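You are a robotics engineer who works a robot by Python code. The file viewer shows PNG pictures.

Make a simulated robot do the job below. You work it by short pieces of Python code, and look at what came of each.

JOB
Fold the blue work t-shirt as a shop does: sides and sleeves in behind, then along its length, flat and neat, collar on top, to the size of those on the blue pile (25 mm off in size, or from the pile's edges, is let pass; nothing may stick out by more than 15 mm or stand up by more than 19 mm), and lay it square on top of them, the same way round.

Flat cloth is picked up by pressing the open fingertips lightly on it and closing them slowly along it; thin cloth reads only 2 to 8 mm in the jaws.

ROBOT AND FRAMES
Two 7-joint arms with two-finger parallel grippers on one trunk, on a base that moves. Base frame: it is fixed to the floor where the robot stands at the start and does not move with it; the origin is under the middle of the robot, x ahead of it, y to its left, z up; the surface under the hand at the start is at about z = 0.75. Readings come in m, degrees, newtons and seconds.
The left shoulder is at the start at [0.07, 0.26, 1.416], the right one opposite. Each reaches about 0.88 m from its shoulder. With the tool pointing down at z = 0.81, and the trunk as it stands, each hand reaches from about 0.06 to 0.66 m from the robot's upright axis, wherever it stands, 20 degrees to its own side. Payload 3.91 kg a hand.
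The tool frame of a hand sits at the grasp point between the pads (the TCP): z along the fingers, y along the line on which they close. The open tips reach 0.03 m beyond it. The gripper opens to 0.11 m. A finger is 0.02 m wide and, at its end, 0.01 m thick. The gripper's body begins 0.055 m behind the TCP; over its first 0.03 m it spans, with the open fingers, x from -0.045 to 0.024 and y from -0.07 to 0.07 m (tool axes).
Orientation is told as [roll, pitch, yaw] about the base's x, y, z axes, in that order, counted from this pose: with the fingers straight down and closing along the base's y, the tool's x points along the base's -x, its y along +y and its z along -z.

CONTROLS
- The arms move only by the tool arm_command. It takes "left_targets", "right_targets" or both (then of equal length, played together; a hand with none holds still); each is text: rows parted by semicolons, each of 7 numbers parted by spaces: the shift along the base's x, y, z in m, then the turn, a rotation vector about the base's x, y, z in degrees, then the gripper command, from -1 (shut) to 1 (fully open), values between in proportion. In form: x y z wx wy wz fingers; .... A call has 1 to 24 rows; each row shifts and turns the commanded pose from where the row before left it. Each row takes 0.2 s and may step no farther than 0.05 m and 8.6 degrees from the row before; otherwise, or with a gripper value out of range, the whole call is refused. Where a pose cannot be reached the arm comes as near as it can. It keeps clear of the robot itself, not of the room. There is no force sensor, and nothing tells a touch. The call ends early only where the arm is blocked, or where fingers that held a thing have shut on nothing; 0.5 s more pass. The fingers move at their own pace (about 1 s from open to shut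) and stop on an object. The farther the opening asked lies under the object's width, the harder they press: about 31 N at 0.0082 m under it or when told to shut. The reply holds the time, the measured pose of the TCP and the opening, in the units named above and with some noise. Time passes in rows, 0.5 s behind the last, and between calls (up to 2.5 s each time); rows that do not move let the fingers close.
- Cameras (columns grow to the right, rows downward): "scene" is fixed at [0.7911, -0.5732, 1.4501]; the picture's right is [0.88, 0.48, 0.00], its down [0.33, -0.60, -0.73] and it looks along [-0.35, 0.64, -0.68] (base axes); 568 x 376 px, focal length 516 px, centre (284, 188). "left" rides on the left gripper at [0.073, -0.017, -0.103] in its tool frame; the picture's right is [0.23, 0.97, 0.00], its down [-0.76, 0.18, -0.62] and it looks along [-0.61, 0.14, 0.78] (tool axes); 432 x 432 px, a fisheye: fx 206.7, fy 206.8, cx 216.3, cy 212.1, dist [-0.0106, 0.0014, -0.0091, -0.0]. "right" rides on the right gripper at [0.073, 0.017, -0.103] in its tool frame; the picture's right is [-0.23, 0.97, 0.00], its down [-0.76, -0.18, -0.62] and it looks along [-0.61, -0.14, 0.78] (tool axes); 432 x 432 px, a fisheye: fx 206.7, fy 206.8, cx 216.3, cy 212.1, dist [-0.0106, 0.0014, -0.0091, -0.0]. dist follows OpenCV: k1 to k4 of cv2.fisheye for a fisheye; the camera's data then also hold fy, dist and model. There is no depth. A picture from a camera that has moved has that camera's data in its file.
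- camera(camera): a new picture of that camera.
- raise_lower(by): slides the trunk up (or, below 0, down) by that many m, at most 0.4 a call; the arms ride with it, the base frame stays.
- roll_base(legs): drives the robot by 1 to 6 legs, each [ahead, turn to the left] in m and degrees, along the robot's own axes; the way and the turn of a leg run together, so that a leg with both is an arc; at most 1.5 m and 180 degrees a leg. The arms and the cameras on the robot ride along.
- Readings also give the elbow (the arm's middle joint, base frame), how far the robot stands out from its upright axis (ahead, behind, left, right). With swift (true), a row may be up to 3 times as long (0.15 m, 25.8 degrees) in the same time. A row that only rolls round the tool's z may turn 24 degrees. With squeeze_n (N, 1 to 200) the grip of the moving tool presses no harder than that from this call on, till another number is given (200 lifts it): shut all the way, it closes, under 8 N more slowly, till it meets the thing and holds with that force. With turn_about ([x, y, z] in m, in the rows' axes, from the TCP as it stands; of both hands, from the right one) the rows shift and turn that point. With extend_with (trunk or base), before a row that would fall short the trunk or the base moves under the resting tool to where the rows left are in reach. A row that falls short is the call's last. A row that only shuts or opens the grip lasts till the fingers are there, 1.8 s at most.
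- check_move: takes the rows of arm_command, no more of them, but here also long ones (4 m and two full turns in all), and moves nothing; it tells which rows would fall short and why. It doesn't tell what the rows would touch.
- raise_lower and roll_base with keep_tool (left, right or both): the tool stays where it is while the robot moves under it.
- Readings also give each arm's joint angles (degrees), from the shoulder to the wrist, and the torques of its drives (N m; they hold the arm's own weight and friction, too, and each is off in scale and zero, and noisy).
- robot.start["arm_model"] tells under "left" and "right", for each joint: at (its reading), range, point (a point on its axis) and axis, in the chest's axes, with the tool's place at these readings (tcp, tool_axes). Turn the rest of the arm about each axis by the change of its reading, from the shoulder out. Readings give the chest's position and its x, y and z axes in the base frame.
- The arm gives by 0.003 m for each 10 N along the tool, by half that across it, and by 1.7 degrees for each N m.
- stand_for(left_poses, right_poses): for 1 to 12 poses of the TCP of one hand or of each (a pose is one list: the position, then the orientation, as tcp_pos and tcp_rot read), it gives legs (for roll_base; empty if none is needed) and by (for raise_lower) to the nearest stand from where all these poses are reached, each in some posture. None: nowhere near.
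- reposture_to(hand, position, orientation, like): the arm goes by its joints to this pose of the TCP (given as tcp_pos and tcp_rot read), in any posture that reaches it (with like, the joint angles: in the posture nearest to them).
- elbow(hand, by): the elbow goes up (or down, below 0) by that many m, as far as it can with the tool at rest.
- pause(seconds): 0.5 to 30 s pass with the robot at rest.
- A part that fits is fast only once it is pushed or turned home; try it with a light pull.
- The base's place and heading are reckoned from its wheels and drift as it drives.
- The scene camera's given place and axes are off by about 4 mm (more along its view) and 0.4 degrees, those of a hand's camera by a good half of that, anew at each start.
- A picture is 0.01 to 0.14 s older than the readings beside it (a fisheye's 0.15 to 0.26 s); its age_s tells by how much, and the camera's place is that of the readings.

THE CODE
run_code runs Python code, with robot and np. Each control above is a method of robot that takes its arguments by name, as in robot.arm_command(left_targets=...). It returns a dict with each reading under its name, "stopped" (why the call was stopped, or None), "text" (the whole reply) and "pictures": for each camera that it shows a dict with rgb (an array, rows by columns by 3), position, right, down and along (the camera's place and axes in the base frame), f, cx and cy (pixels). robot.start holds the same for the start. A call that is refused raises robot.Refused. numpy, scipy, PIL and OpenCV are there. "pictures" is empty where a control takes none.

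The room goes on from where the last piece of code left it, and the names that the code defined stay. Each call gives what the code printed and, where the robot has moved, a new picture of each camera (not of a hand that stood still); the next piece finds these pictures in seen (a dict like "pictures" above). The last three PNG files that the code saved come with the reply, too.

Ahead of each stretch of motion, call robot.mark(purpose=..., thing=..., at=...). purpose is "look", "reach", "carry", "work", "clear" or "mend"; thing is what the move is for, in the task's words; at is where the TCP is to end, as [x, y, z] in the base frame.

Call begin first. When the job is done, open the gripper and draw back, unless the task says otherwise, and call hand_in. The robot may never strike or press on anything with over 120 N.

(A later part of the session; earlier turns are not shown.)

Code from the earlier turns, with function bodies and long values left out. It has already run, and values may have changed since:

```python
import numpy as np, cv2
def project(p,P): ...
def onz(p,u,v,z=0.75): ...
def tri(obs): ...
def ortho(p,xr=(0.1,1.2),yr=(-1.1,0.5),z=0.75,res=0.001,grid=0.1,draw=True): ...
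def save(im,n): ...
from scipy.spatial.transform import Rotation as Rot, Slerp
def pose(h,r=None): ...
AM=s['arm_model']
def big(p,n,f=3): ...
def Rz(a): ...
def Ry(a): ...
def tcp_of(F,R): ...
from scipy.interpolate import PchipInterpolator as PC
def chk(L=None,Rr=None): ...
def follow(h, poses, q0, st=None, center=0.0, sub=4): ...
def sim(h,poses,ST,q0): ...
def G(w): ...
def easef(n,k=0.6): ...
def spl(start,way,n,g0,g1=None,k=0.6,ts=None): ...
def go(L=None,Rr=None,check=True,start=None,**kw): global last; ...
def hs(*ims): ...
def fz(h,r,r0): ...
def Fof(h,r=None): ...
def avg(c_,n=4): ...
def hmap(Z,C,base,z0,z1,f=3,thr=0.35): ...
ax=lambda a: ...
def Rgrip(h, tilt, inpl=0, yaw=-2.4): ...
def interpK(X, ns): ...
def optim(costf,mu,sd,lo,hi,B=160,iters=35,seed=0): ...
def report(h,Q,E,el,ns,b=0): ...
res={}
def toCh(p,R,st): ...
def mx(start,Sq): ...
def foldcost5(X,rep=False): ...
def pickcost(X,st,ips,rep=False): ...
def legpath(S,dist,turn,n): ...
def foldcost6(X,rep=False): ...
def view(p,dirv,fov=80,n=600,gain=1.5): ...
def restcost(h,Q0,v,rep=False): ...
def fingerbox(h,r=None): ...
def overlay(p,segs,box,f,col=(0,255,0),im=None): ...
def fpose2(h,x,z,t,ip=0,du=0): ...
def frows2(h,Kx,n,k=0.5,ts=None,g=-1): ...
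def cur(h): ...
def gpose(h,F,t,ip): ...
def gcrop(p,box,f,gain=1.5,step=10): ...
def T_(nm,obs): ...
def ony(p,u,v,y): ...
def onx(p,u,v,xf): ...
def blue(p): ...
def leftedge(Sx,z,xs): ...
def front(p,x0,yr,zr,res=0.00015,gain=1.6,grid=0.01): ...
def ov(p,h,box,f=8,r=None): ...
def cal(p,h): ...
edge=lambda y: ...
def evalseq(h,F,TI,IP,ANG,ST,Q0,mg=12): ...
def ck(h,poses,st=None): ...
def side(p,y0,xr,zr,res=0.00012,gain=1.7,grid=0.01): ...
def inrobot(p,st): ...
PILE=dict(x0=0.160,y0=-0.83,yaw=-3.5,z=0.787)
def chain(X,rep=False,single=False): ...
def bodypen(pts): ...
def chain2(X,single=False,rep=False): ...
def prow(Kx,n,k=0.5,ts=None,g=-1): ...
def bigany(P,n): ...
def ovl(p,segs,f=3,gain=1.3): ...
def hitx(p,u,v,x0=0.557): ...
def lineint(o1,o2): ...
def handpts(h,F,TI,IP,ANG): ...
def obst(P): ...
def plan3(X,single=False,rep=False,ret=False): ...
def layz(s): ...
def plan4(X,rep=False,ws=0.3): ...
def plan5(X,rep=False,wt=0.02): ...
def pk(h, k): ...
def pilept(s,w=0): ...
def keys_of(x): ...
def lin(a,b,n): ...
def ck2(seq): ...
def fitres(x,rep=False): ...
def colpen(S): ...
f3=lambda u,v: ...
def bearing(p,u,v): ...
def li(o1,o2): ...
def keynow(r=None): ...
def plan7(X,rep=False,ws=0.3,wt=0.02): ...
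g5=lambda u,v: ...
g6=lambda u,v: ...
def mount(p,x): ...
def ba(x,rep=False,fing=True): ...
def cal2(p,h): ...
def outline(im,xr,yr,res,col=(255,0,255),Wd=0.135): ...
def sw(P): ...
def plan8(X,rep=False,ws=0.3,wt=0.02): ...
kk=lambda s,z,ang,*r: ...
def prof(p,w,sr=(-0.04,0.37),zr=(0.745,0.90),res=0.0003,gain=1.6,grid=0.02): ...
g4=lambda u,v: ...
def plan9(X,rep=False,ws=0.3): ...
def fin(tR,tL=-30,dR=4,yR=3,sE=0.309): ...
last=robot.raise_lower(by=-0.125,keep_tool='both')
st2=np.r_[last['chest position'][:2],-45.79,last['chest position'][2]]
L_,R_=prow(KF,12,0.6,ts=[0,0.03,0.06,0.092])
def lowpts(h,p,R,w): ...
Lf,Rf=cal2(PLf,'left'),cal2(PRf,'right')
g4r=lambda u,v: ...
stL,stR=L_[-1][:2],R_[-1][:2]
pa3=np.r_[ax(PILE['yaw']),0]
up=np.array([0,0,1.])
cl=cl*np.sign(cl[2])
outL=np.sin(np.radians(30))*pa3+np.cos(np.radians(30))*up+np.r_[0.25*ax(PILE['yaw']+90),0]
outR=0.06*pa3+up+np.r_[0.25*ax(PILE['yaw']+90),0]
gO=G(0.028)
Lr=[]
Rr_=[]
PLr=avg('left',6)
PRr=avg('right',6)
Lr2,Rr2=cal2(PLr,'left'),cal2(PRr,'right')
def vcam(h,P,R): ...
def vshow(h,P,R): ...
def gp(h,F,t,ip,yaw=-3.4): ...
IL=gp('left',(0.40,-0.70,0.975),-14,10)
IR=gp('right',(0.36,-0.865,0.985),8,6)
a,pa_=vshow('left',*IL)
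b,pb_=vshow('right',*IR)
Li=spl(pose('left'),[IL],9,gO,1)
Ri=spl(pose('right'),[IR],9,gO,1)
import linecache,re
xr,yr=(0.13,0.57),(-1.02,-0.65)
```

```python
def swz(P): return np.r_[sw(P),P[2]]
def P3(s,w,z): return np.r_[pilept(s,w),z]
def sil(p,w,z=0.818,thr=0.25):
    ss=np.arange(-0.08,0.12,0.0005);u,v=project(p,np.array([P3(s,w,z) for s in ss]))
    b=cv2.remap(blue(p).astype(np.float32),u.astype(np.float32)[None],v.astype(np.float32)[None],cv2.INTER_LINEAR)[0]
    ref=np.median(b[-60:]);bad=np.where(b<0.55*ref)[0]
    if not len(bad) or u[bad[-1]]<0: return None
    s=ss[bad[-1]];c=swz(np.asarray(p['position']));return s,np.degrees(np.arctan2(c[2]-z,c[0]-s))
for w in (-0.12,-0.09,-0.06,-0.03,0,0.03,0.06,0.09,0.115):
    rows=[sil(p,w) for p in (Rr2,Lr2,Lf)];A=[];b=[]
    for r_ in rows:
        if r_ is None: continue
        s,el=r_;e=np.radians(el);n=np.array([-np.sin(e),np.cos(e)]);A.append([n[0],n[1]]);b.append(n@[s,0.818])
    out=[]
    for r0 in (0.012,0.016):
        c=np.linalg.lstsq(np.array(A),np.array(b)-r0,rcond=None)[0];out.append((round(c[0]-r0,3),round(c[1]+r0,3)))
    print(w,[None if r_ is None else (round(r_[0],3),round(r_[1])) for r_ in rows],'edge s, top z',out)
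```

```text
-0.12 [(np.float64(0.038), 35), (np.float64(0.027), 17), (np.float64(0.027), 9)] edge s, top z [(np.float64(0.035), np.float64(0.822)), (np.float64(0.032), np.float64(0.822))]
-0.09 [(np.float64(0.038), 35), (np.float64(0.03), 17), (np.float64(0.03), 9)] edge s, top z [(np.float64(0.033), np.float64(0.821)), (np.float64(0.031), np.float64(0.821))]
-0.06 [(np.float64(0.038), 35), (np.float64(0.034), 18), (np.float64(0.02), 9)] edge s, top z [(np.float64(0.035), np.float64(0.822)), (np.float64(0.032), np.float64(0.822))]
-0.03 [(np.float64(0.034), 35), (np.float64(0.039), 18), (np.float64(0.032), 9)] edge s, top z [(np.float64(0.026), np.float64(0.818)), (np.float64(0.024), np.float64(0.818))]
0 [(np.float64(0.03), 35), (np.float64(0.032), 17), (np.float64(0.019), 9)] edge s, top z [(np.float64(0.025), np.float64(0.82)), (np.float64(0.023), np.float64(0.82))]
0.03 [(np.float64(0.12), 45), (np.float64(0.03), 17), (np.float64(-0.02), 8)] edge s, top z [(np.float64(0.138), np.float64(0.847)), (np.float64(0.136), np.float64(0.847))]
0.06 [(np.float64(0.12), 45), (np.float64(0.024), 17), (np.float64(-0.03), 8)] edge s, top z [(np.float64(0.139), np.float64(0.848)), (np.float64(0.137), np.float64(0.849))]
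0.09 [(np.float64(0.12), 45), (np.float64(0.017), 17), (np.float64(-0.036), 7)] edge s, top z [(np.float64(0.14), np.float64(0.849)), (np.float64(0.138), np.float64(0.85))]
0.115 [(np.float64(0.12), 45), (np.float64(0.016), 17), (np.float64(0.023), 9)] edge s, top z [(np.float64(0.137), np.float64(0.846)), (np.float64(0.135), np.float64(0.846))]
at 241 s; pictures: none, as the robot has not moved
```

```python
def dragpose(s,w,z,tilt=18,yaw=-3.4,flip=0):
    R=Rz(yaw)*Ry(-tilt)*Rz(flip);return (tcp_of(P3(s,w,z),R),R)
st2=np.r_[last['chest position'][:2],-45.79,last['chest position'][2]]
for flip in (0,180):
  for tilt in (10,20):
    H=dragpose(0.075,-0.025,0.865,tilt,flip=flip);p0,R_0=pose('right')
    mid=(0.5*(p0+H[0])+[0,0,0.025],Slerp([0,1],Rot.concatenate([R_0,H[1]]))(0.45))
    Sq=spl((p0,R_0),[mid,H],14,gO,1)+spl(H,[dragpose(0.075,-0.025,0.795,tilt,flip=flip)],3,1)+spl(dragpose(0.075,-0.025,0.795,tilt,flip=flip),[dragpose(0.04,-0.025,0.795,tilt,flip=flip)],2,1)
    print('flip',flip,'tilt',tilt,mx((p0,R_0),Sq),chk(None,[s[:2] for s in Sq])['text'][:120])
    o=follow('right',[s[:2] for s in Sq],last['right_joint angles'],st2);lo_,hi_=np.array(AM['right']['range']).T
    for k in (1,3,5,7,9,11,13,16,18): q=o[k][0];print('   ',k,q.round().astype(int),int(min((q-lo_).min(),(hi_-q).min())),round(o[k][1]*1e3),(Rz(st2[2]).apply(o[k][3][3])+st2[[0,1,3]]).round(2))
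```

```text
flip 0 tilt 10 (np.float64(0.03), np.float64(9.2)) every row is in reach
    1 [ 61   2 -40  38 -81 -78 -25] 3 0 [ 0.23 -0.78  1.14]
    3 [  45   -6    5   57  -83 -114  -33] 1 4 [ 0.22 -0.72  1.06]
    5 [  30   -1   -6   87  -23 -114  -71] 1 4 [ 0.15 -0.69  0.99]
    7 [  23    2   -5   97   -6 -114  -71] 1 15 [ 0.11 -0.67  0.97]
    9 [  16   -1    4  105   -6 -114  -63] 1 19 [ 0.09 -0.63  0.95]
    11 [  13   -5   13  110   -6 -114  -58] 1 17 [ 0.09 -0.6   0.94]
    13 [  11   -8   19  112   -6 -114  -55] 1 13 [ 0.09 -0.58  0.94]
    16 [   9   -8   19  104   -5 -105  -56] 9 0 [ 0.08 -0.58  0.94]
    18 [   7   -9   24  108   -5 -106  -61] 8 0 [ 0.07 -0.56  0.93]
flip 0 tilt 20 (np.float64(0.03), np.float64(9.5)) every row is in reach
    1 [ 60   2 -39  39 -81 -78 -24] 2 0 [ 0.23 -0.78  1.14]
    3 [  44   -6    8   60  -83 -114  -36] 1 3 [ 0.21 -0.72  1.05]
    5 [  29   -4    3   89  -32 -114  -69] 1 0 [ 0.16 -0.67  0.99]
    7 [  22    0   -1  100    0 -114  -79] 1 5 [ 0.11 -0.66  0.96]
    9 [  16   -5   11  108    0 -114  -74] 1 6 [ 0.1  -0.62  0.95]
    11 [  14  -10   21  113    0 -114  -71] 1 2 [ 0.11 -0.58  0.95]
    13 [  12  -13   27  116    4 -114  -71] 1 0 [ 0.12 -0.57  0.95]
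    16 [  10  -15   30  106    4 -101  -77] 7 0 [ 0.11 -0.55  0.94]
    18 [   9  -16   36  109    4 -103  -82] 6 0 [ 0.11 -0.54  0.94]
flip 180 tilt 10 (np.float64(0.03), np.float64(8.1)) every row is in reach
    1 [ 60   4 -45  45 -83 -74 -35] 1 0 [ 0.22 -0.79  1.13]
    3 [  40   -4    1   70  -83 -108  -76] 1 0 [ 0.19 -0.71  1.03]
    5 [  31  -11   19   88  -78 -114 -114] 1 0 [ 0.19 -0.65  1.  ]
    7 [  25  -16   28  101  -64 -114 -154] 1 0 [ 0.18 -0.61  0.98]
    9 [  26  -22   44  104  -75 -114 -171] 1 19 [ 0.2  -0.59  0.99]
    11 [  25  -22   45  101  -83 -114 -171] 1 48 [ 0.19 -0.58  0.98]
    13 [  21  -22   41  101  -83 -114 -171] 1 68 [ 0.18 -0.57  0.98]
    16 [  20  -22   42   98  -83 -114 -171] 1 58 [ 0.18 -0.56  0.97]
    18 [  16  -22   42  102  -83 -113 -171] 1 69 [ 0.16 -0.55  0.96]
flip 180 tilt 20 (np.float64(0.03), np.float64(8.1)) every row is in reach
    1 [ 59   5 -46  47 -83 -74 -34] 1 0 [ 0.22 -0.79  1.13]
    3 [  38   -2   -2   73  -83 -105  -74] 1 0 [ 0.18 -0.72  1.03]
    5 [  30  -11   20   91  -83 -110 -110] 1 0 [ 0.18 -0.65  0.99]
    7 [  28  -21   42  103  -81 -111 -150] 1 0 [ 0.21 -0.6   1.  ]
    9 [  27  -22   49  104  -79 -108 -171] 1 24 [ 0.2  -0.59  0.99]
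    11 [  22  -22   45  105  -83 -106 -171] 1 53 [ 0.19 -0.57  0.98]
    13 [  18  -22   41  107  -83 -105 -171] 1 73 [ 0.17 -0.55  0.97]
    16 [  15  -22   43  104  -83 -102 -171] 1 68 [ 0.16 -0.54  0.96]
    18 [  11  -22   43  109  -83 -100 -171] 1 79 [ 0.14 -0.52  0.95]
at 241 s; pictures: scene
```

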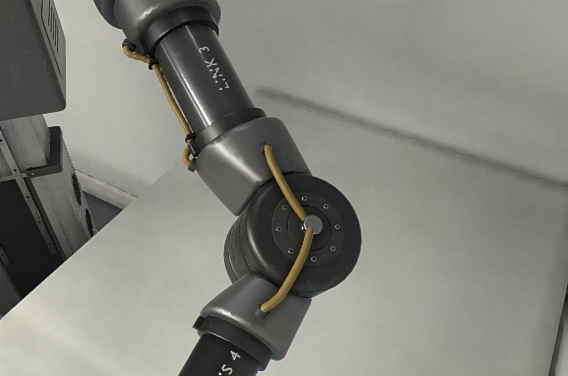

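```python
K5_=keynow()[0];FR5=Fof('right');print(K5_.round(2),FR5.round(3))
def eul(h,R):
    a,t,ip=(R*Rz(-90 if h=='left' else 90).inv()).as_euler('ZYX',degrees=True);return np.array([-t,-ip,a])
E5=eul('right',pose('right')[1]);print(E5.round(1))
def plan10(X,rep=False):
    B=len(X);o=np.ones(B);dz,lean,yaw=X[:,:3].T
    ST=np.tile(st2,(B,1));ST[:,3]+=dz
    # closing axis level: tilt 0; yaw about -90; 'lean' leans the wrist back toward the robot
    F=np.array([FR5+dz[:,None]*up,X[:,3:6],X[:,9:12],np.tile(P3(0.075,-0.025,0.85),(B,1)),np.tile(P3(0.075,-0.025,0.795),(B,1)),np.tile(P3(0.042,-0.025,0.795),(B,1))])
    A=np.array([np.tile(E5,(B,1)),X[:,6:9],X[:,12:15]]+[np.c_[0*o,lean,yaw]]*3);ns=[6,6,6,3,2]
    Fi,Ai=interpK(F,ns),interpK(A,ns)
    c,Q,E,el=evalseq('right',Fi,Ai[...,0],Ai[...,1],Ai[...,2],np.array([ST]*len(Fi)),np.tile(last['right_joint angles'],(B,1)))
    ob=obst(handpts('right',Fi,Ai[...,0],Ai[...,1],Ai[...,2])).min(0);sing=np.maximum(0,np.abs(Q[...,5])-76).max(0)
    tot=c+0.3*sing**2+0.02*(lean+10)**2+0.02*(yaw+93)**2+(500*np.maximum(0,0.025-ob))**2+60*np.linalg.norm(np.diff(F,axis=0),axis=2).sum(0)+0.0015*(np.diff(A,axis=0)**2).sum((0,2))
    if rep: print(X[0].round(3),'cost',c.round(1),'clear',ob.round(3),'max j6',np.abs(Q[...,5]).max().round());report('right',Q,E,el,ns)
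    return tot
mu=[0.06,-20,-93, 0.41,-0.91,0.90,10,22,-15, 0.32,-0.88,0.89,15,5,-50];sd=[0.04,8,10]+[0.02,0.015,0.015,8,8,12]*2
lo_=[0,-40,-125]+[0.2,-0.95,0.865,-40,-45,-130]*2;hi_=[0.122,15,-60]+[0.5,-0.82,1.02,60,45,30]*2
for j,dzf in enumerate((0.0,0.06,0.12)):
    l_,h_=list(lo_),list(hi_);l_[0]=h_[0]=dzf;m_=list(mu);m_[5]+=dzf*0.5
    r_=optim(plan10,m_,sd,l_,h_,B=200,iters=45,seed=j);res['p10',j]=r_;print(dzf,r_[0]);plan10(r_[1][None],True)
```

```text
[  0.49  -0.83   0.86  -6.29 -34.97  -5.79   0.14   4.34   2.87   5.75] [ 0.481 -0.931  0.864]
[-5.8 25.3 -0.5]
0.0 52.630886394498305
[  0.    -26.278 -87.229   0.477  -0.929   0.865  37.273  17.639 -38.573   0.373  -0.902   0.865  42.154 -20.829 -50.958] cost [14.1] clear [0.036] max j6 75.0
   r 0 [ 63   0 -49  33 -66 -72 -42] m 17 e 0 el [ 0.25 -0.77  1.15]
   r 1 [ 48  18 -57  77 -39 -75  -3] m 15 e 0 el [ 0.12 -0.81  1.07]
   r 2 [ 27  42 -43 102 -33 -39  -2] m 40 e 0 el [-0.07 -0.82  1.05]
   r 3 [ 25  50 -33 109 -72 -28  69] m 11 e 0 el [-0.12 -0.83  1.08]
   r 4 [ 20  47 -34 102 -63 -29  57] m 11 e 0 el [-0.12 -0.81  1.06]
   r 5 [ 15  51 -32 105 -61 -27  56] m 20 e 0 el [-0.15 -0.8   1.07]
0.06 46.60285733512782
[  0.06  -24.496 -88.464   0.442  -0.918   0.892  30.29   18.762 -35.669   0.347  -0.893   0.865  33.84  -14.358 -50.409] cost [10.9] clear [0.036] max j6 75.0
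   r 0 [ 63   0 -49  33 -66 -72 -42] m 17 e 0 el [ 0.25 -0.77  1.21]
   r 1 [ 43  18 -52  77 -48 -75  -3] m 13 e 0 el [ 0.11 -0.8   1.11]
   r 2 [ 23  38 -39  97 -41 -45  -2] m 33 e 0 el [-0.06 -0.8   1.09]
   r 3 [ 16  41 -23 100 -72 -35  56] m 11 e 0 el [-0.1  -0.79  1.09]
   r 4 [ 13  38 -24  91 -62 -35  42] m 11 e 0 el [-0.1  -0.76  1.07]
   r 5 [  9  41 -22  94 -61 -33  42] m 22 e 0 el [-0.13 -0.76  1.08]
0.12 39.20955478600803
[  0.12  -23.263 -93.132   0.402  -0.916   0.902  14.702  10.273 -29.165   0.315  -0.882   0.865  17.84  -14.024 -58.193] cost [6.] clear [0.036] max j6 72.0
   r 0 [ 63   0 -49  33 -66 -72 -42] m 17 e 0 el [ 0.25 -0.77  1.27]
   r 1 [ 41  16 -37  65 -65 -66 -14] m 12 e 0 el [ 0.11 -0.79  1.16]
   r 2 [ 19  25 -19  84 -62 -52   1] m 15 e 0 el [-0.02 -0.75  1.11]
   r 3 [  8  24  -1  89 -73 -49  34] m 11 e 0 el [-0.06 -0.7   1.08]
   r 4 [  6  22  -4  79 -57 -46  19] m 11 e 0 el [-0.06 -0.69  1.08]
   r 5 [  2  25  -2  82 -59 -44  19] m 24 e 0 el [-0.09 -0.68  1.08]
at 241 s; pictures: none, as the robot has not moved
```

```python
from scipy.interpolate import CubicSpline
def epath(h,Fs,As,n,g0,g1=None,k=0.6,ts=None):
    g1=g0 if g1 is None else g1;Fs=np.array(Fs,float);As=np.array(As,float);ts=np.arange(len(Fs)) if ts is None else np.array(ts,float)
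    e=easef(n,k);F=PC(ts,Fs)(e*ts[-1]);A=PC(ts,As)(e*ts[-1])
    return [(*gp(h,f,a[0],a[1],a[2]),g0+(g1-g0)*t) for f,a,t in zip(F,A,e)]
AD=[0,-26,-89]
Rq=epath('right',[FR5,[0.455,-0.922,0.872],[0.365,-0.898,0.875],P3(0.078,-0.025,0.852)],[E5,[33,17,-34],[38,-17,-54],AD],22,gO,1,k=0.35,ts=[0,1,2,3.15])
EL5=eul('left',pose('left')[1]);FL5=Fof('left')
Lq=epath('left',[FL5,P3(0.30,0.108,0.895)],[EL5,[-15,15,-3.4]],22,gO,G(0.06))
print(mx(pose('right'),Rq),mx(pose('left'),Lq))
o=sim('right',[s[:2] for s in Rq],st2,last['right_joint angles']);o=sim('left',[s[:2] for s in Lq][::7],st2,last['left_joint angles'])
print(chk([s[:2] for s in Lq],[s[:2] for s in Rq])['text'][:300])
print('min z of right hand',[round(min(lowpts('right',p,R,0.11*(g+1)/2)[:,2]),3) for p,R,g in Rq])
a,pa_=vshow('left',*Lq[-1][:2]);b,pb_=vshow('right',*Rq[-1][:2]);save(cv2.resize(hs(a,b),None,fx=1.6,fy=1.6),'a.png');print(pa_,pb_)
```

```text
(np.float64(0.02), np.float64(7.7)) (np.float64(0.003), np.float64(1.7))
r [ 0.48 -0.92  0.89] -45 [ 61   2 -47  40 -69 -72 -34] err 0 margin 15 el [ 0.23 -0.78  1.14] rel [ 0.41 -0.25 -0.17]
r [ 0.48 -0.92  0.89] -45 [ 58   5 -45  48 -70 -73 -27] err 0 margin 14 el [ 0.21 -0.79  1.12] rel [ 0.4  -0.27 -0.18]
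r [ 0.47 -0.92  0.89] -45 [ 55   8 -44  56 -69 -74 -21] err 0 margin 15 el [ 0.19 -0.79  1.1 ] rel [ 0.39 -0.29 -0.2 ]
r [ 0.47 -0.91  0.89] -45 [ 51  11 -43  64 -66 -74 -16] err 0 margin 18 el [ 0.17 -0.8   1.09] rel [ 0.38 -0.31 -0.22]
r [ 0.46 -0.91  0.9 ] -45 [ 48  13 -44  70 -62 -75 -12] err 0 margin 22 el [ 0.15 -0.8   1.07] rel [ 0.36 -0.33 -0.23]
r [ 0.46 -0.91  0.9 ] -45 [ 46  16 -45  76 -58 -75  -8] err 0 margin 26 el [ 0.13 -0.8   1.06] rel [ 0.35 -0.34 -0.24]
r [ 0.45 -0.91  0.9 ] -45 [ 44  18 -46  80 -54 -76  -5] err 0 margin 30 el [ 0.11 -0.8   1.06] rel [ 0.34 -0.35 -0.25]
r [ 0.44 -0.91  0.9 ] -45 [ 43  18 -45  83 -53 -76  -3] err 0 margin 31 el [ 0.1  -0.8   1.05] rel [ 0.33 -0.36 -0.25]
r [ 0.43 -0.9   0.9 ] -45 [ 40  20 -41  87 -54 -75  -1] err 0 margin 30 el [ 0.09 -0.8   1.04] rel [ 0.32 -0.37 -0.26]
r [ 0.41 -0.9   0.9 ] -45 [ 36  23 -37  91 -56 -70   0] err 0 margin 28 el [ 0.06 -0.8   1.03] rel [ 0.3  -0.39 -0.27]
r [ 0.4 -0.9  0.9] -45 [ 32  26 -33  96 -56 -63   1] err 0 margin 28 el [ 0.03 -0.8   1.02] rel [ 0.28 -0.41 -0.28]
r [ 0.38 -0.9   0.9 ] -45 [ 29  30 -30 100 -55 -57   2] err 0 margin 29 el [-0.01 -0.8   1.02] rel [ 0.25 -0.44 -0.28]
r [ 0.36 -0.89  0.9 ] -45 [ 25  33 -28 103 -53 -52   3] err 0 margin 31 el [-0.04 -0.79  1.02] rel [ 0.23 -0.45 -0.28]
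r [ 0.34 -0.89  0.9 ] -45 [ 22  34 -26 106 -52 -52   5] err 0 margin 32 el [-0.05 -0.78  1.01] rel [ 0.21 -0.46 -0.29]
r [ 0.33 -0.88  0.9 ] -45 [ 20  35 -25 108 -55 -53  11] err 0 margin 29 el [-0.06 -0.78  1.01] rel [ 0.2  -0.47 -0.29]
r [ 0.31 -0.88  0.9 ] -45 [ 19  36 -23 110 -61 -53  20] err 0 margin 23 el [-0.07 -0.78  1.02] rel [ 0.2  -0.47 -0.29]
r [ 0.3  -0.87  0.89] -45 [ 20  36 -22 111 -68 -52  31] err 0 margin 16 el [-0.07 -0.79  1.02] rel [ 0.2  -0.48 -0.28]
r [ 0.28 -0.87  0.89] -45 [ 21  37 -21 111 -75 -49  42] err 0 margin 9 el [-0.07 -0.79  1.02] rel [ 0.21 -0.48 -0.28]
r [ 0.27 -0.86  0.89] -45 [ 21  38 -20 111 -80 -46  51] err 0 margin 4 el [-0.07 -0.8   1.03] rel [ 0.21 -0.48 -0.27]
r [ 0.26 -0.86  0.89] -45 [ 21  39 -20 110 -83 -42  59] err 0 margin 1 el [-0.08 -0.8   1.03] rel [ 0.21 -0.49 -0.27]
r [ 0.25 -0.85  0.88] -45 [ 21  41 -21 110 -83 -37  65] err 0 margin 1 el [-0.09 -0.81  1.04] rel [ 0.2  -0.5  -0.26]
r [ 0.24 -0.85  0.88] -45 [ 21  43 -21 109 -83 -33  70] err 0 margin 1 el [-0.1  -0.81  1.05] rel [ 0.2  -0.51 -0.26]
l [ 0.52 -0.71  0.88] -45 [ 58  19 -79  72 -44   5  94] err 0 margin 40 el [ 0.65 -0.34  1.11] rel [ 0.38  0.35 -0.19]
l [ 0.51 -0.72  0.89] -45 [ 63  16 -82  74 -50   0  97] err 0 margin 34 el [ 0.65 -0.36  1.14] rel [ 0.4   0.34 -0.16]
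l [ 0.5  -0.72  0.91] -45 [ 70  10 -85  73 -60  -4 102] err 0 margin 24 el [ 0.64 -0.41  1.17] rel [ 0.42  0.3  -0.13]
l [ 0.49 -0.72  0.92] -45 [ 74   5 -87  71 -67  -6 106] err 0 margin 17 el [ 0.62 -0.44  1.2 ] rel [ 0.43  0.26 -0.11]
every row is in reach
min z of right hand [np.float64(0.861), np.float64(0.86), np.float64(0.858), np.float64(0.856), np.float64(0.853), np.float64(0.852), np.float64(0.85), np.float64(0.849), np.float64(0.849), np.float64(0.848), np.float64(0.847), np.float64(0.845), np.float64(0.843), np.float64(0.841), np.float64(0.84), np.float64(0.839), np.float64(0.839), np.float64(0.839), np.float64(0.841), np.float64(0.843), np.float64(0.845), np.float64(0.848)]
[ 0.495 -0.628  1.005] [ 0.125 -0.836  0.939]
at 241 s; pictures: scene, a.png
```

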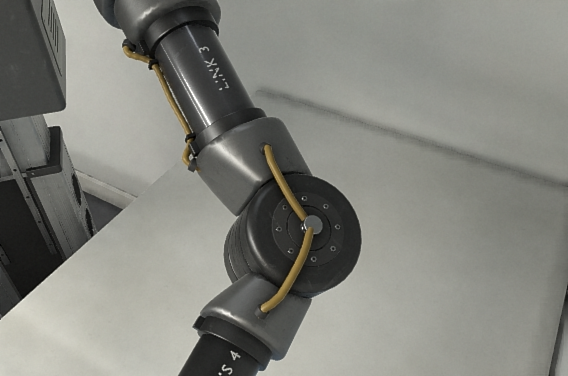

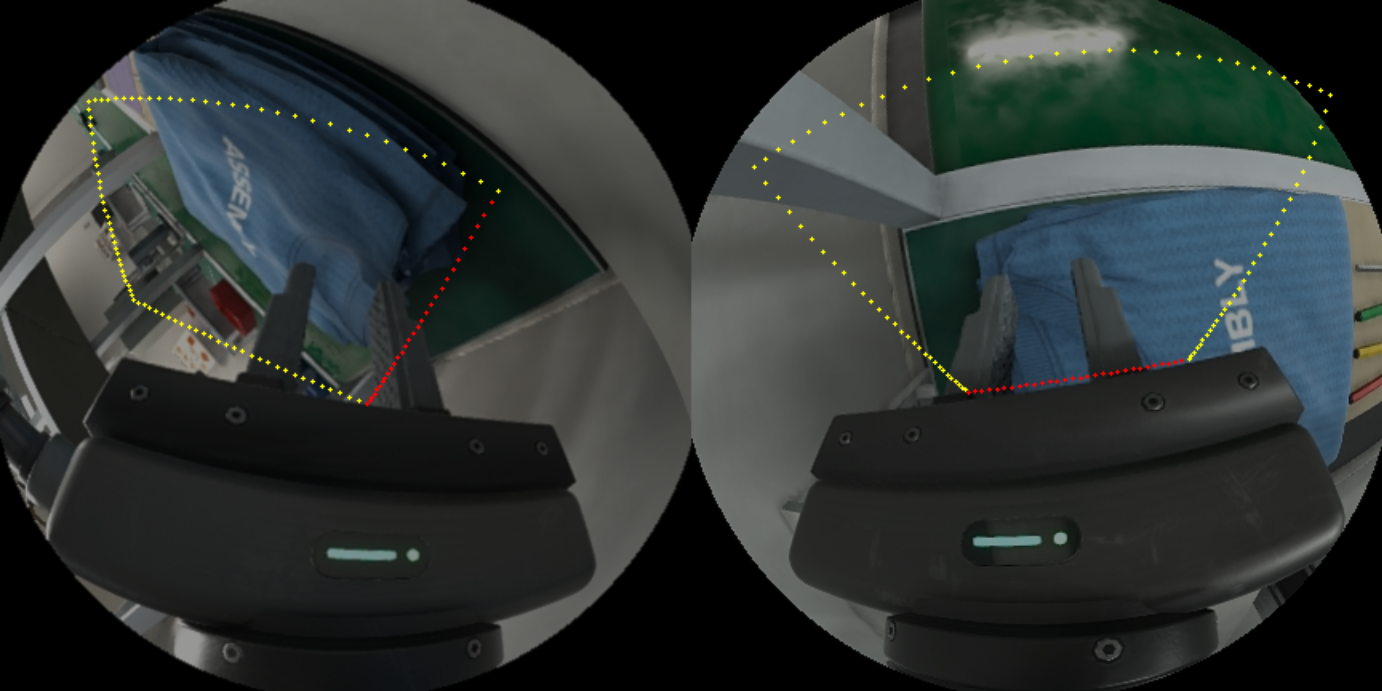

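```python
Rq=epath('right',[FR5,[0.468,-0.926,0.872],[0.372,-0.902,0.878],P3(0.078,-0.025,0.855)],[E5,[37,16,-38],[42,-21,-52],AD],23,gO,1,k=0.3,ts=[0,1.05,2,3.15])
Lq=epath('left',[FL5,P3(0.30,0.108,0.895)],[EL5,[-15,15,-3.4]],23,gO,G(0.06))
m_=mx(pose('right'),Rq);print(m_)
o=follow('right',[s[:2] for s in Rq],last['right_joint angles'],st2);Q_=np.array([x[0] for x in o]);print(Q_[::3].round().astype(int),Q_[-1].round(),Q_[:,4].min(),Q_[:,5].min())
if m_[1]<8.5 and Q_[:,5].min()>-82:
    robot.mark(purpose='mend',thing='slide the folded blue work t-shirt square on the pile',at=[float(x) for x in dragpose(0.075,-0.025,0.795,26)[0].round(3)])
    go(Lq,Rq)
    PLh=avg('left',6);PRh=avg('right',6);Lh,Rh=cal2(PLh,'left'),cal2(PRh,'right')
    xr,yr=(0.13,0.57),(-1.02,-0.65)
    save(hs(*[outline(ortho(p,xr,yr,0.803,0.0005,0.05),xr,yr,0.0005) for p in (Lh,Rh)]),'c.png');big(PLh,'a.png',3);big(PRh,'b.png',3)
```

```text
(np.float64(0.022), np.float64(8.1))
[[ 61   3 -47  40 -68 -72 -34]
 [ 52  10 -44  63 -63 -74 -15]
 [ 47  18 -52  78 -47 -75  -5]
 [ 41  24 -49  88 -43 -69  -1]
 [ 31  38 -42 101 -40 -44  -1]
 [ 24  44 -39 109 -39 -44   8]
 [ 26  46 -37 113 -60 -45  41]
 [ 27  48 -34 111 -73 -33  67]] [ 26.  49. -33. 110. -73. -29.  72.] -73.41448708509911 -74.78753544270769
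stopped None
  clock 246.5
  left_tcp_pos [0.4856, -0.725, 0.9229]
  left_tcp_rot [-15.7, -14.3, -89.2]
  left_opening 0.0607
  left_elbow [0.62, -0.436, 1.195]
  left_joint angles [73.2, 5.3, -86.5, 70.8, -67.4, -5.9, 105.3]
  right_tcp_pos [0.2347, -0.8516, 0.8811]
  right_tcp_rot [0.4, -26.1, 1.0]
  right_opening 0.1076
  right_elbow [-0.116, -0.838, 1.091]
  right_joint angles [27.6, 51.2, -37.3, 110.5, -70.2, -27.8, 72.8]
  chest position [0.1284, -0.3101, 1.3028]
  robot x, y, heading [0.1289, -0.3049, -45.8]
  stands out [0.62, 0.28, 0.33, 0.63]
   left off by mm [-0.2 -0.3 -0.1] deg 0.3
   right off by mm [-0.5  0.2 -0.9] deg 0.4
at 246 s; pictures: scene, right, left, c.png, a.png, b.png
```

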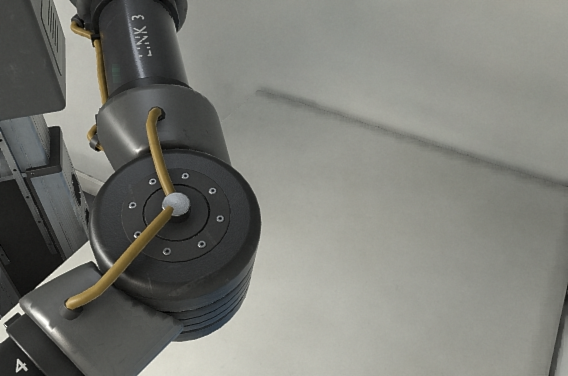

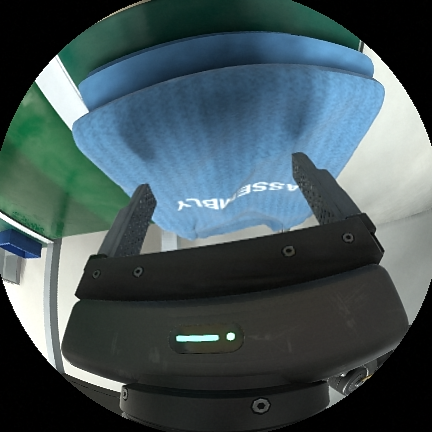

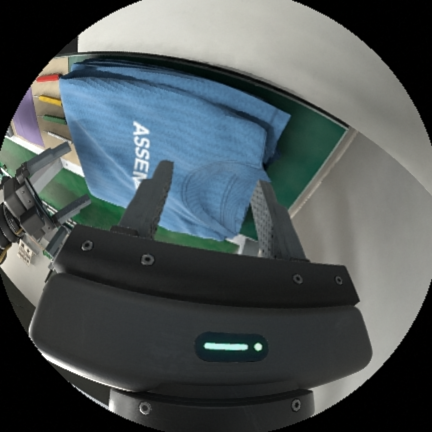

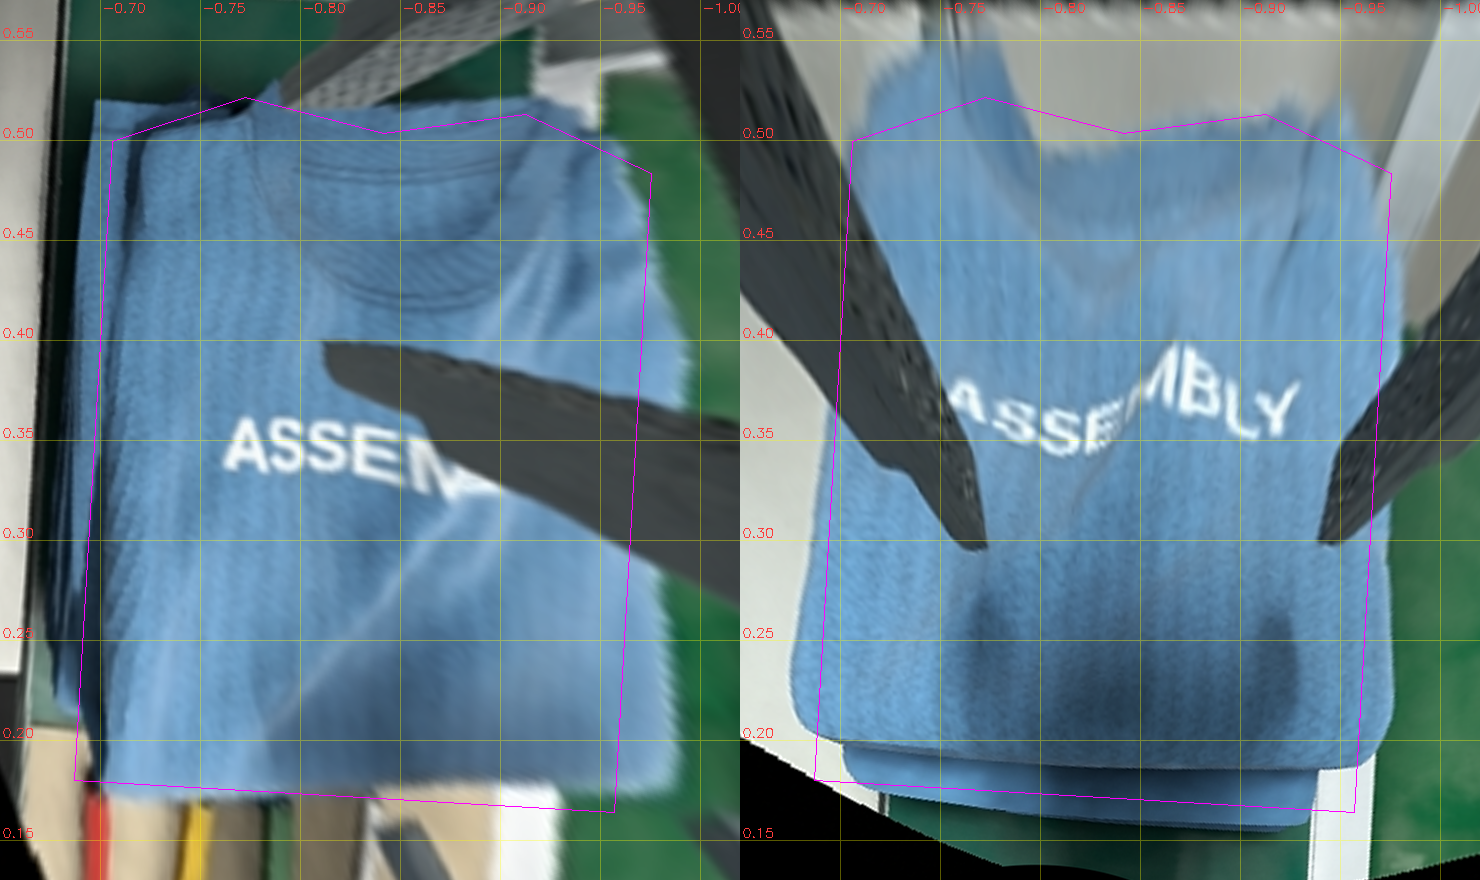

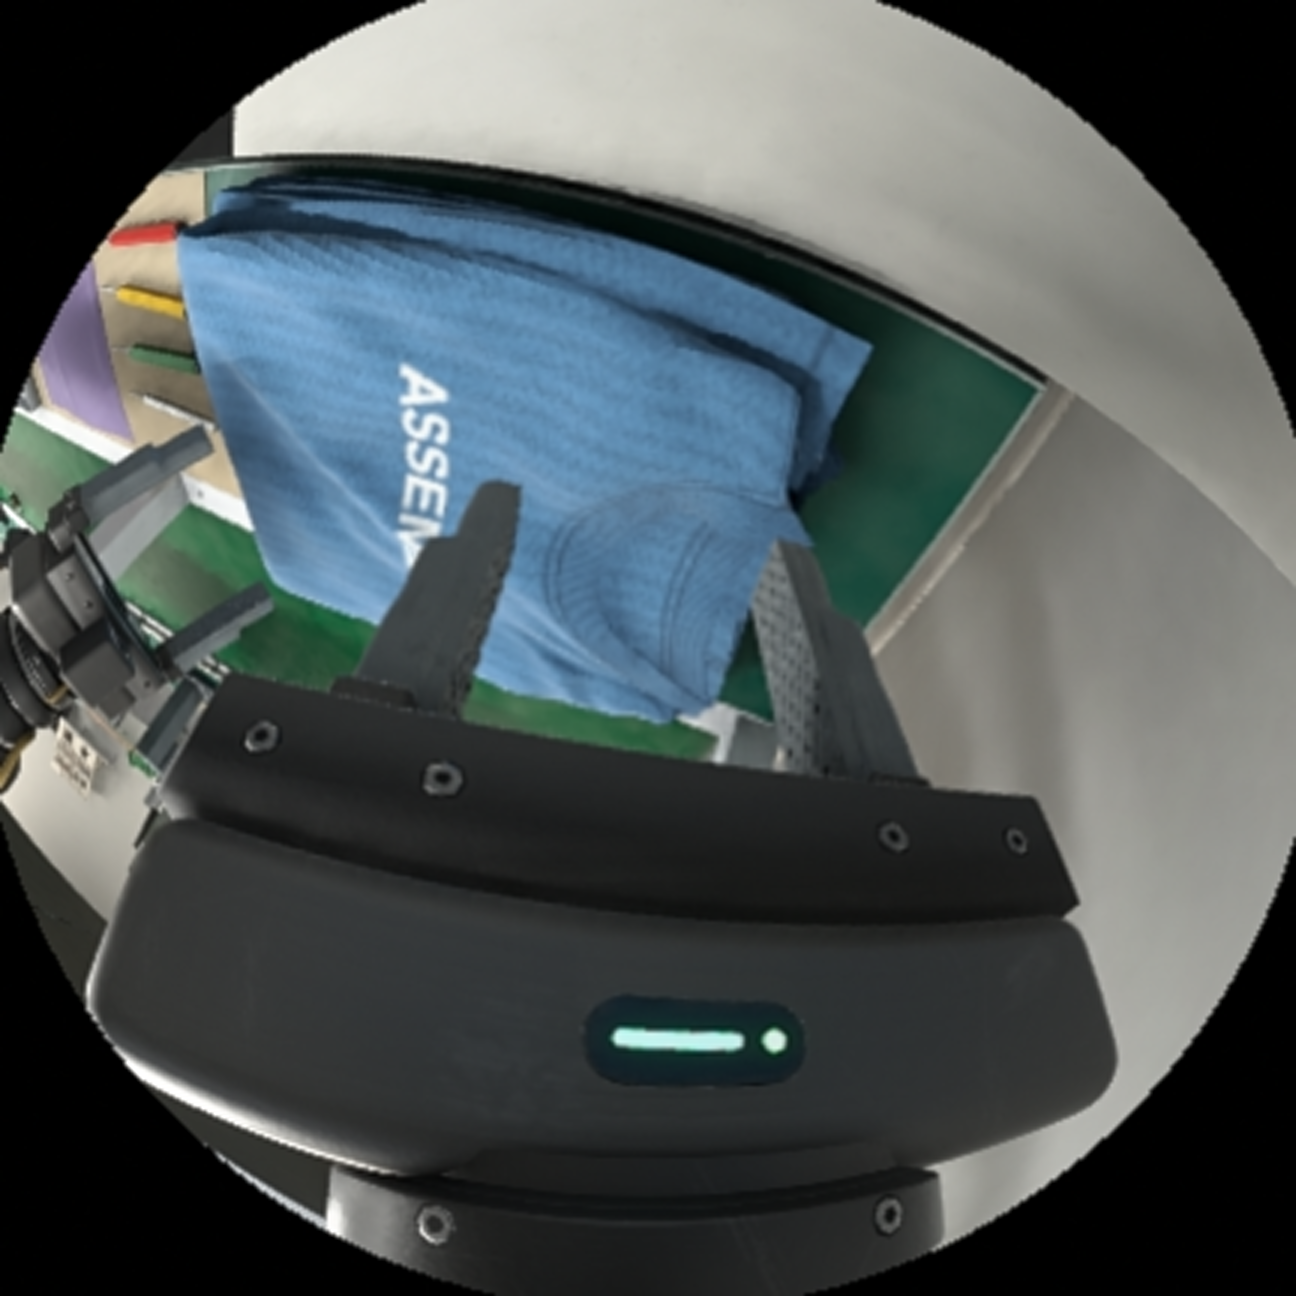

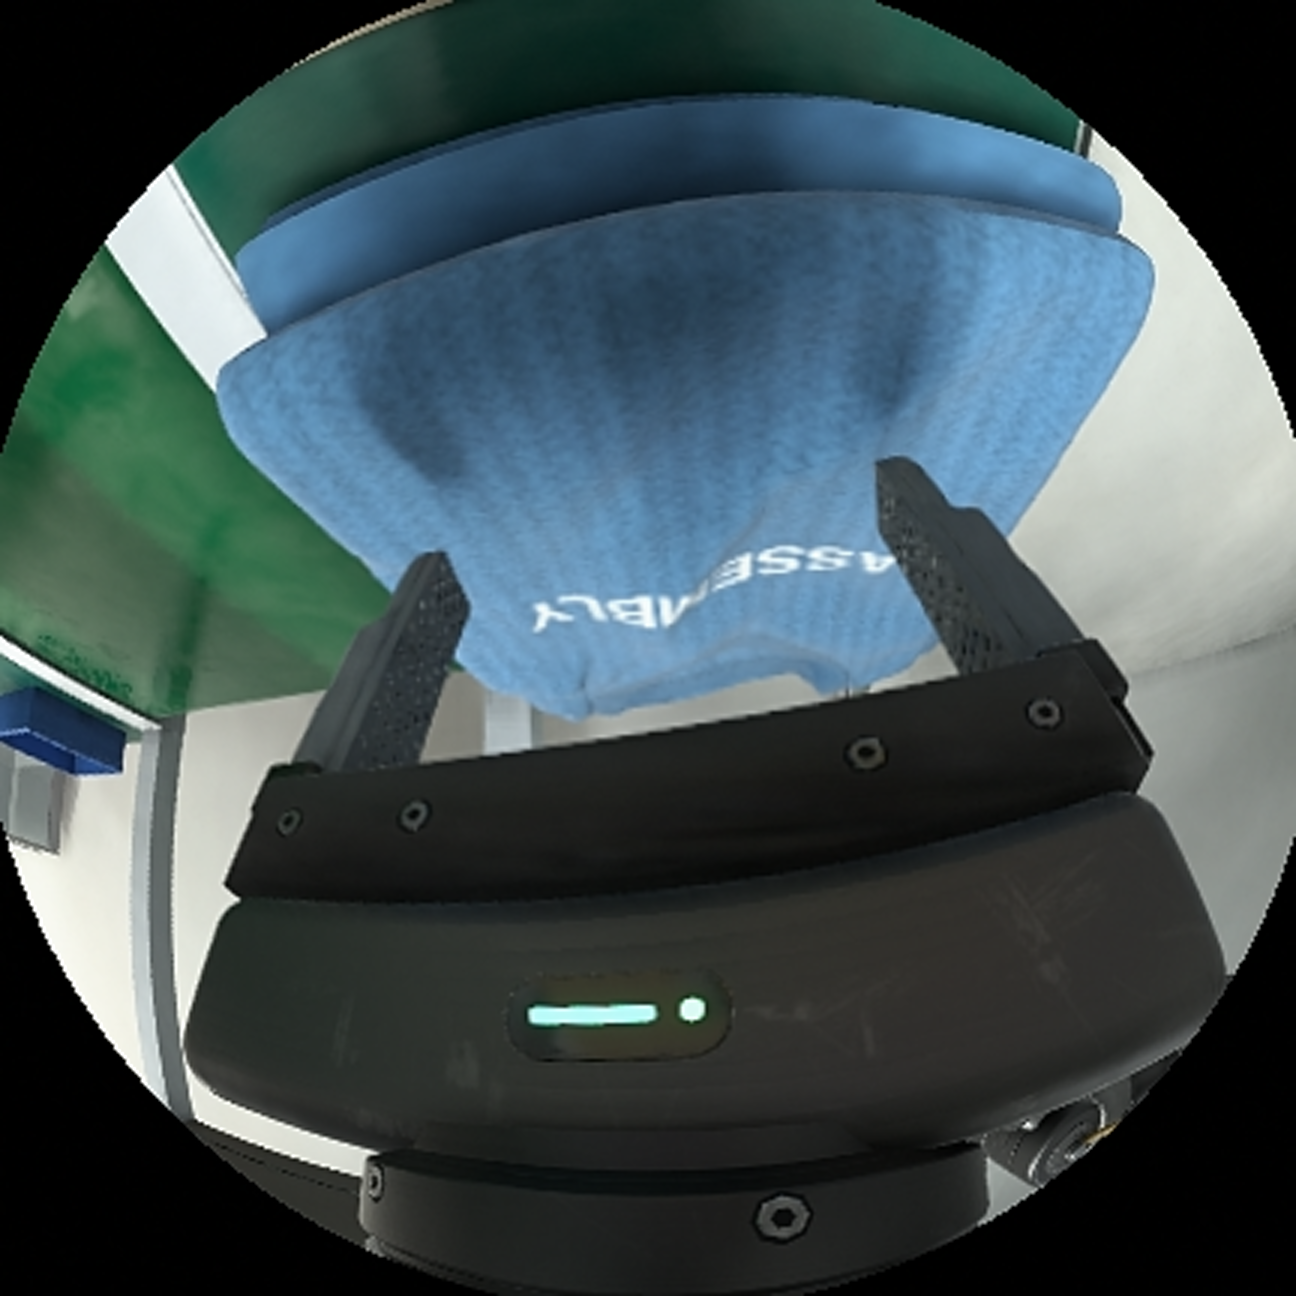

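```python
def sweepN(Ps,xr,yr,zs,res=0.001,win=6,masks=None):
    C=[]
    for z in zs:
        G_=[];V=[]
        for p in Ps:
            o_=ortho(p,xr,yr,z,res,draw=False).astype(float);g_=np.log(o_.mean(2)+5);v=((o_[...,2]-o_[...,0])>14)|(o_.min(2)>185)
            v=cv2.erode(v.astype(np.uint8),np.ones((5,5),np.uint8)).astype(float)
            G_.append((cv2.GaussianBlur(g_,(0,0),1.0)-cv2.GaussianBlur(g_,(0,0),4)).clip(-0.06,0.06)*v);V.append(v)
        bl=lambda x:cv2.GaussianBlur(x,(0,0),win);num=0;den=0
        for i in range(len(Ps)):
            for j in range(i):
                vv=V[i]*V[j];wv=bl(vv);num=num+wv*bl(G_[i]*G_[j])/np.sqrt(bl(G_[i]**2*vv)*bl(G_[j]**2*vv)+1e-12);den=den+wv
        C.append(num/(den+0.15))
    C=np.array(C);return zs[C.argmax(0)],C.max(0)
xr,yr=(0.15,0.55),(-1.0,-0.66);zs=np.arange(0.78,0.835,0.001)
Z,C=sweepN([Lh,Rh,Rr2,Lr2],xr,yr,zs)
save(hmap(Z,C,ortho(Lh,xr,yr,0.807,0.001,0.05),0.79,0.83,f=2,thr=0.15),'a.png')
def hgrid(Z,C,xr,yr,thr=0.15,res=0.001):
    ws=np.arange(0.12,-0.125,-0.02);print('  s\\w',' '.join(f'{w*1e3:4.0f}' for w in ws))
    for s in np.arange(0.34,0.0,-0.02):
        row=[]
        for w in ws:
            x,y=pilept(s,w);i,j=int((xr[1]-x)/res),int((yr[1]-y)/res);row.append(f'{Z[i,j]*1e3:4.0f}' if C[i,j]>thr else '   .')
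        print(f'{s*1e3:5.0f}',' '.join(row))
hgrid(Z,C,xr,yr)
for nm,q,z in (('fold R',(300,322),0.803),('fold mid',(650,202),0.803),('fold L',(1080,228),0.803),('pile R',(290,222),0.779),('pile mid',(700,100),0.779),('pile L',(1060,152),0.779)): print(nm,sw(onz(Rh,*f3(*q),z)))
for nm,a,b in (('hem L',f3(872,347),g4(1088,512)),('shoulder L',f3(797,390),g4(940,555)),('A',f3(400,367),g4(478,342))):
    X,r_=tri([(Lh,*a),(Lr2,*b)]);print(nm,swz(X).round(4),np.round(r_,4))
```

```text
s\w  120  100   80   60   40   20   -0  -20  -40  -60  -80 -100 -120
  340  811  812  816  834  833  831  826  792  821  825  804  810  831
  320  807  819  816    .  789  784  796  799  800  806  806  809  796
  300  808  813  815  830  821  794  796  798  834  806  807  812  812
  280  812  815  816  803  808  806  796  780  824  780  810  831  784
  260  806  814  814  804  789  804  808  832  824  813  812  817  814
  240  811  810  819  811  788  806  795  820  818  812  812  814  817
  220  812  793  808  807  834  805  826  832  789  810  811  831  817
  200  814  792  794  810  806  805  790  804  784  833  810  813  830
  180  816  815  813  811  807  806  807  821  821  814  811  828  829
  160  818  815  815  814  809  807  809  831  819    .  787  828  782
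  140  820  817  817  818  786  812  820    .  816  813  814  818    .
  120  802  818  817  818  802  786  819    .  813  816  816  816  816
  100  803  784  816  807  821  819  807  810  814  819  817  815  817
   80  822  801  816  819  821  803  812  812  818  819  817  816  800
   60  823  804  800  801  801  812  813  816  818  818  818  817  818
   40  813  821  821  801  819  816  815  816  829  833  832  781  819
   20  831  822  824  820  780  830  787  813  828  811  812  812  815
fold R [ 0.0205 -0.1053]
fold mid [ 0.0141 -0.0128]
fold L [0.0199 0.1069]
pile R [-0.0008 -0.1065]
pile mid [-0.0041  0.0042]
pile L [0.0041 0.1127]
hem L [0.3406 0.142  0.7951] [0.0009 0.0009]
shoulder L [0.3235 0.1207 0.8101] [0.0003 0.0003]
A [0.1683 0.0759 0.8141] [0.0002 0.0002]
at 246 s; pictures: a.png
```

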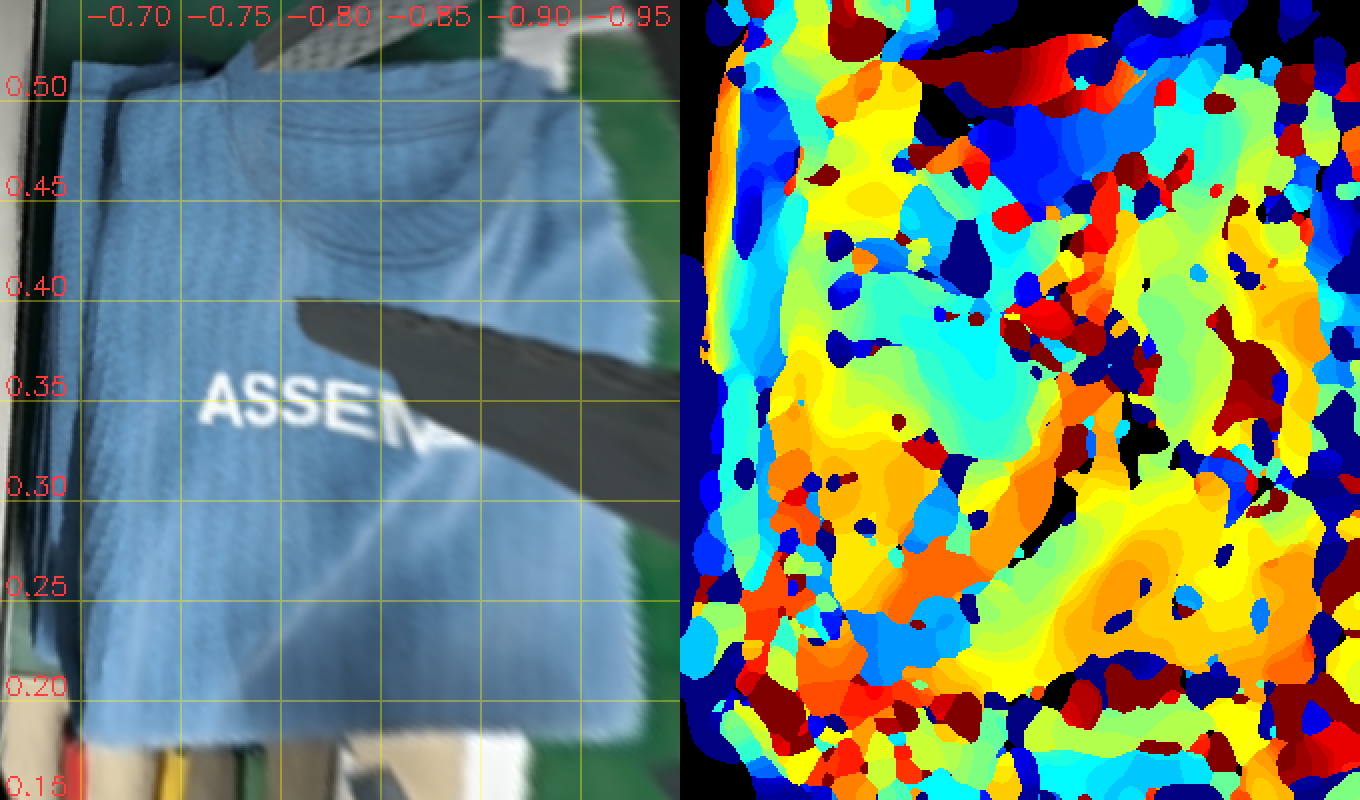

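```python
def dp(s,w,z): return gp('right',P3(s,w,z),*AD)
r_h=last;cR=Rq[-1][:2]
Sq=spl(cR,[dp(0.076,-0.018,0.802)],6,1,k=0.9)
go(None,Sq,start={'right':cR});cR=Sq[-1][:2]
print(fz('right',last,r_h))
PLp=avg('left',6);PRp=avg('right',6);big(PLp,'a.png',3);big(PRp,'b.png',3)
```

```text
stopped None
  clock 247.9
  left_tcp_pos [0.4853, -0.7248, 0.9233]
  left_tcp_rot [-15.7, -14.3, -89.2]
  left_opening 0.0607
  left_elbow [0.62, -0.436, 1.195]
  left_joint angles [73.2, 5.3, -86.5, 70.8, -67.3, -5.9, 105.3]
  right_tcp_pos [0.2332, -0.8448, 0.8296]
  right_tcp_rot [0.2, -26.2, 1.1]
  right_opening 0.1076
  right_elbow [-0.12, -0.818, 1.068]
  right_joint angles [22.0, 48.8, -38.3, 104.5, -61.4, -29.9, 62.4]
  chest position [0.1279, -0.3098, 1.3029]
  robot x, y, heading [0.1289, -0.3049, -45.8]
  stands out [0.62, 0.28, 0.33, 0.62]
   right off by mm [-0.4 -0.1  0.6] deg 0.3
(6.975531713783067, array([-4.4, -0.1, -1.6,  0.8, -0.2,  0.2,  0. ]))
at 249 s; pictures: scene, right, a.png, b.png
```

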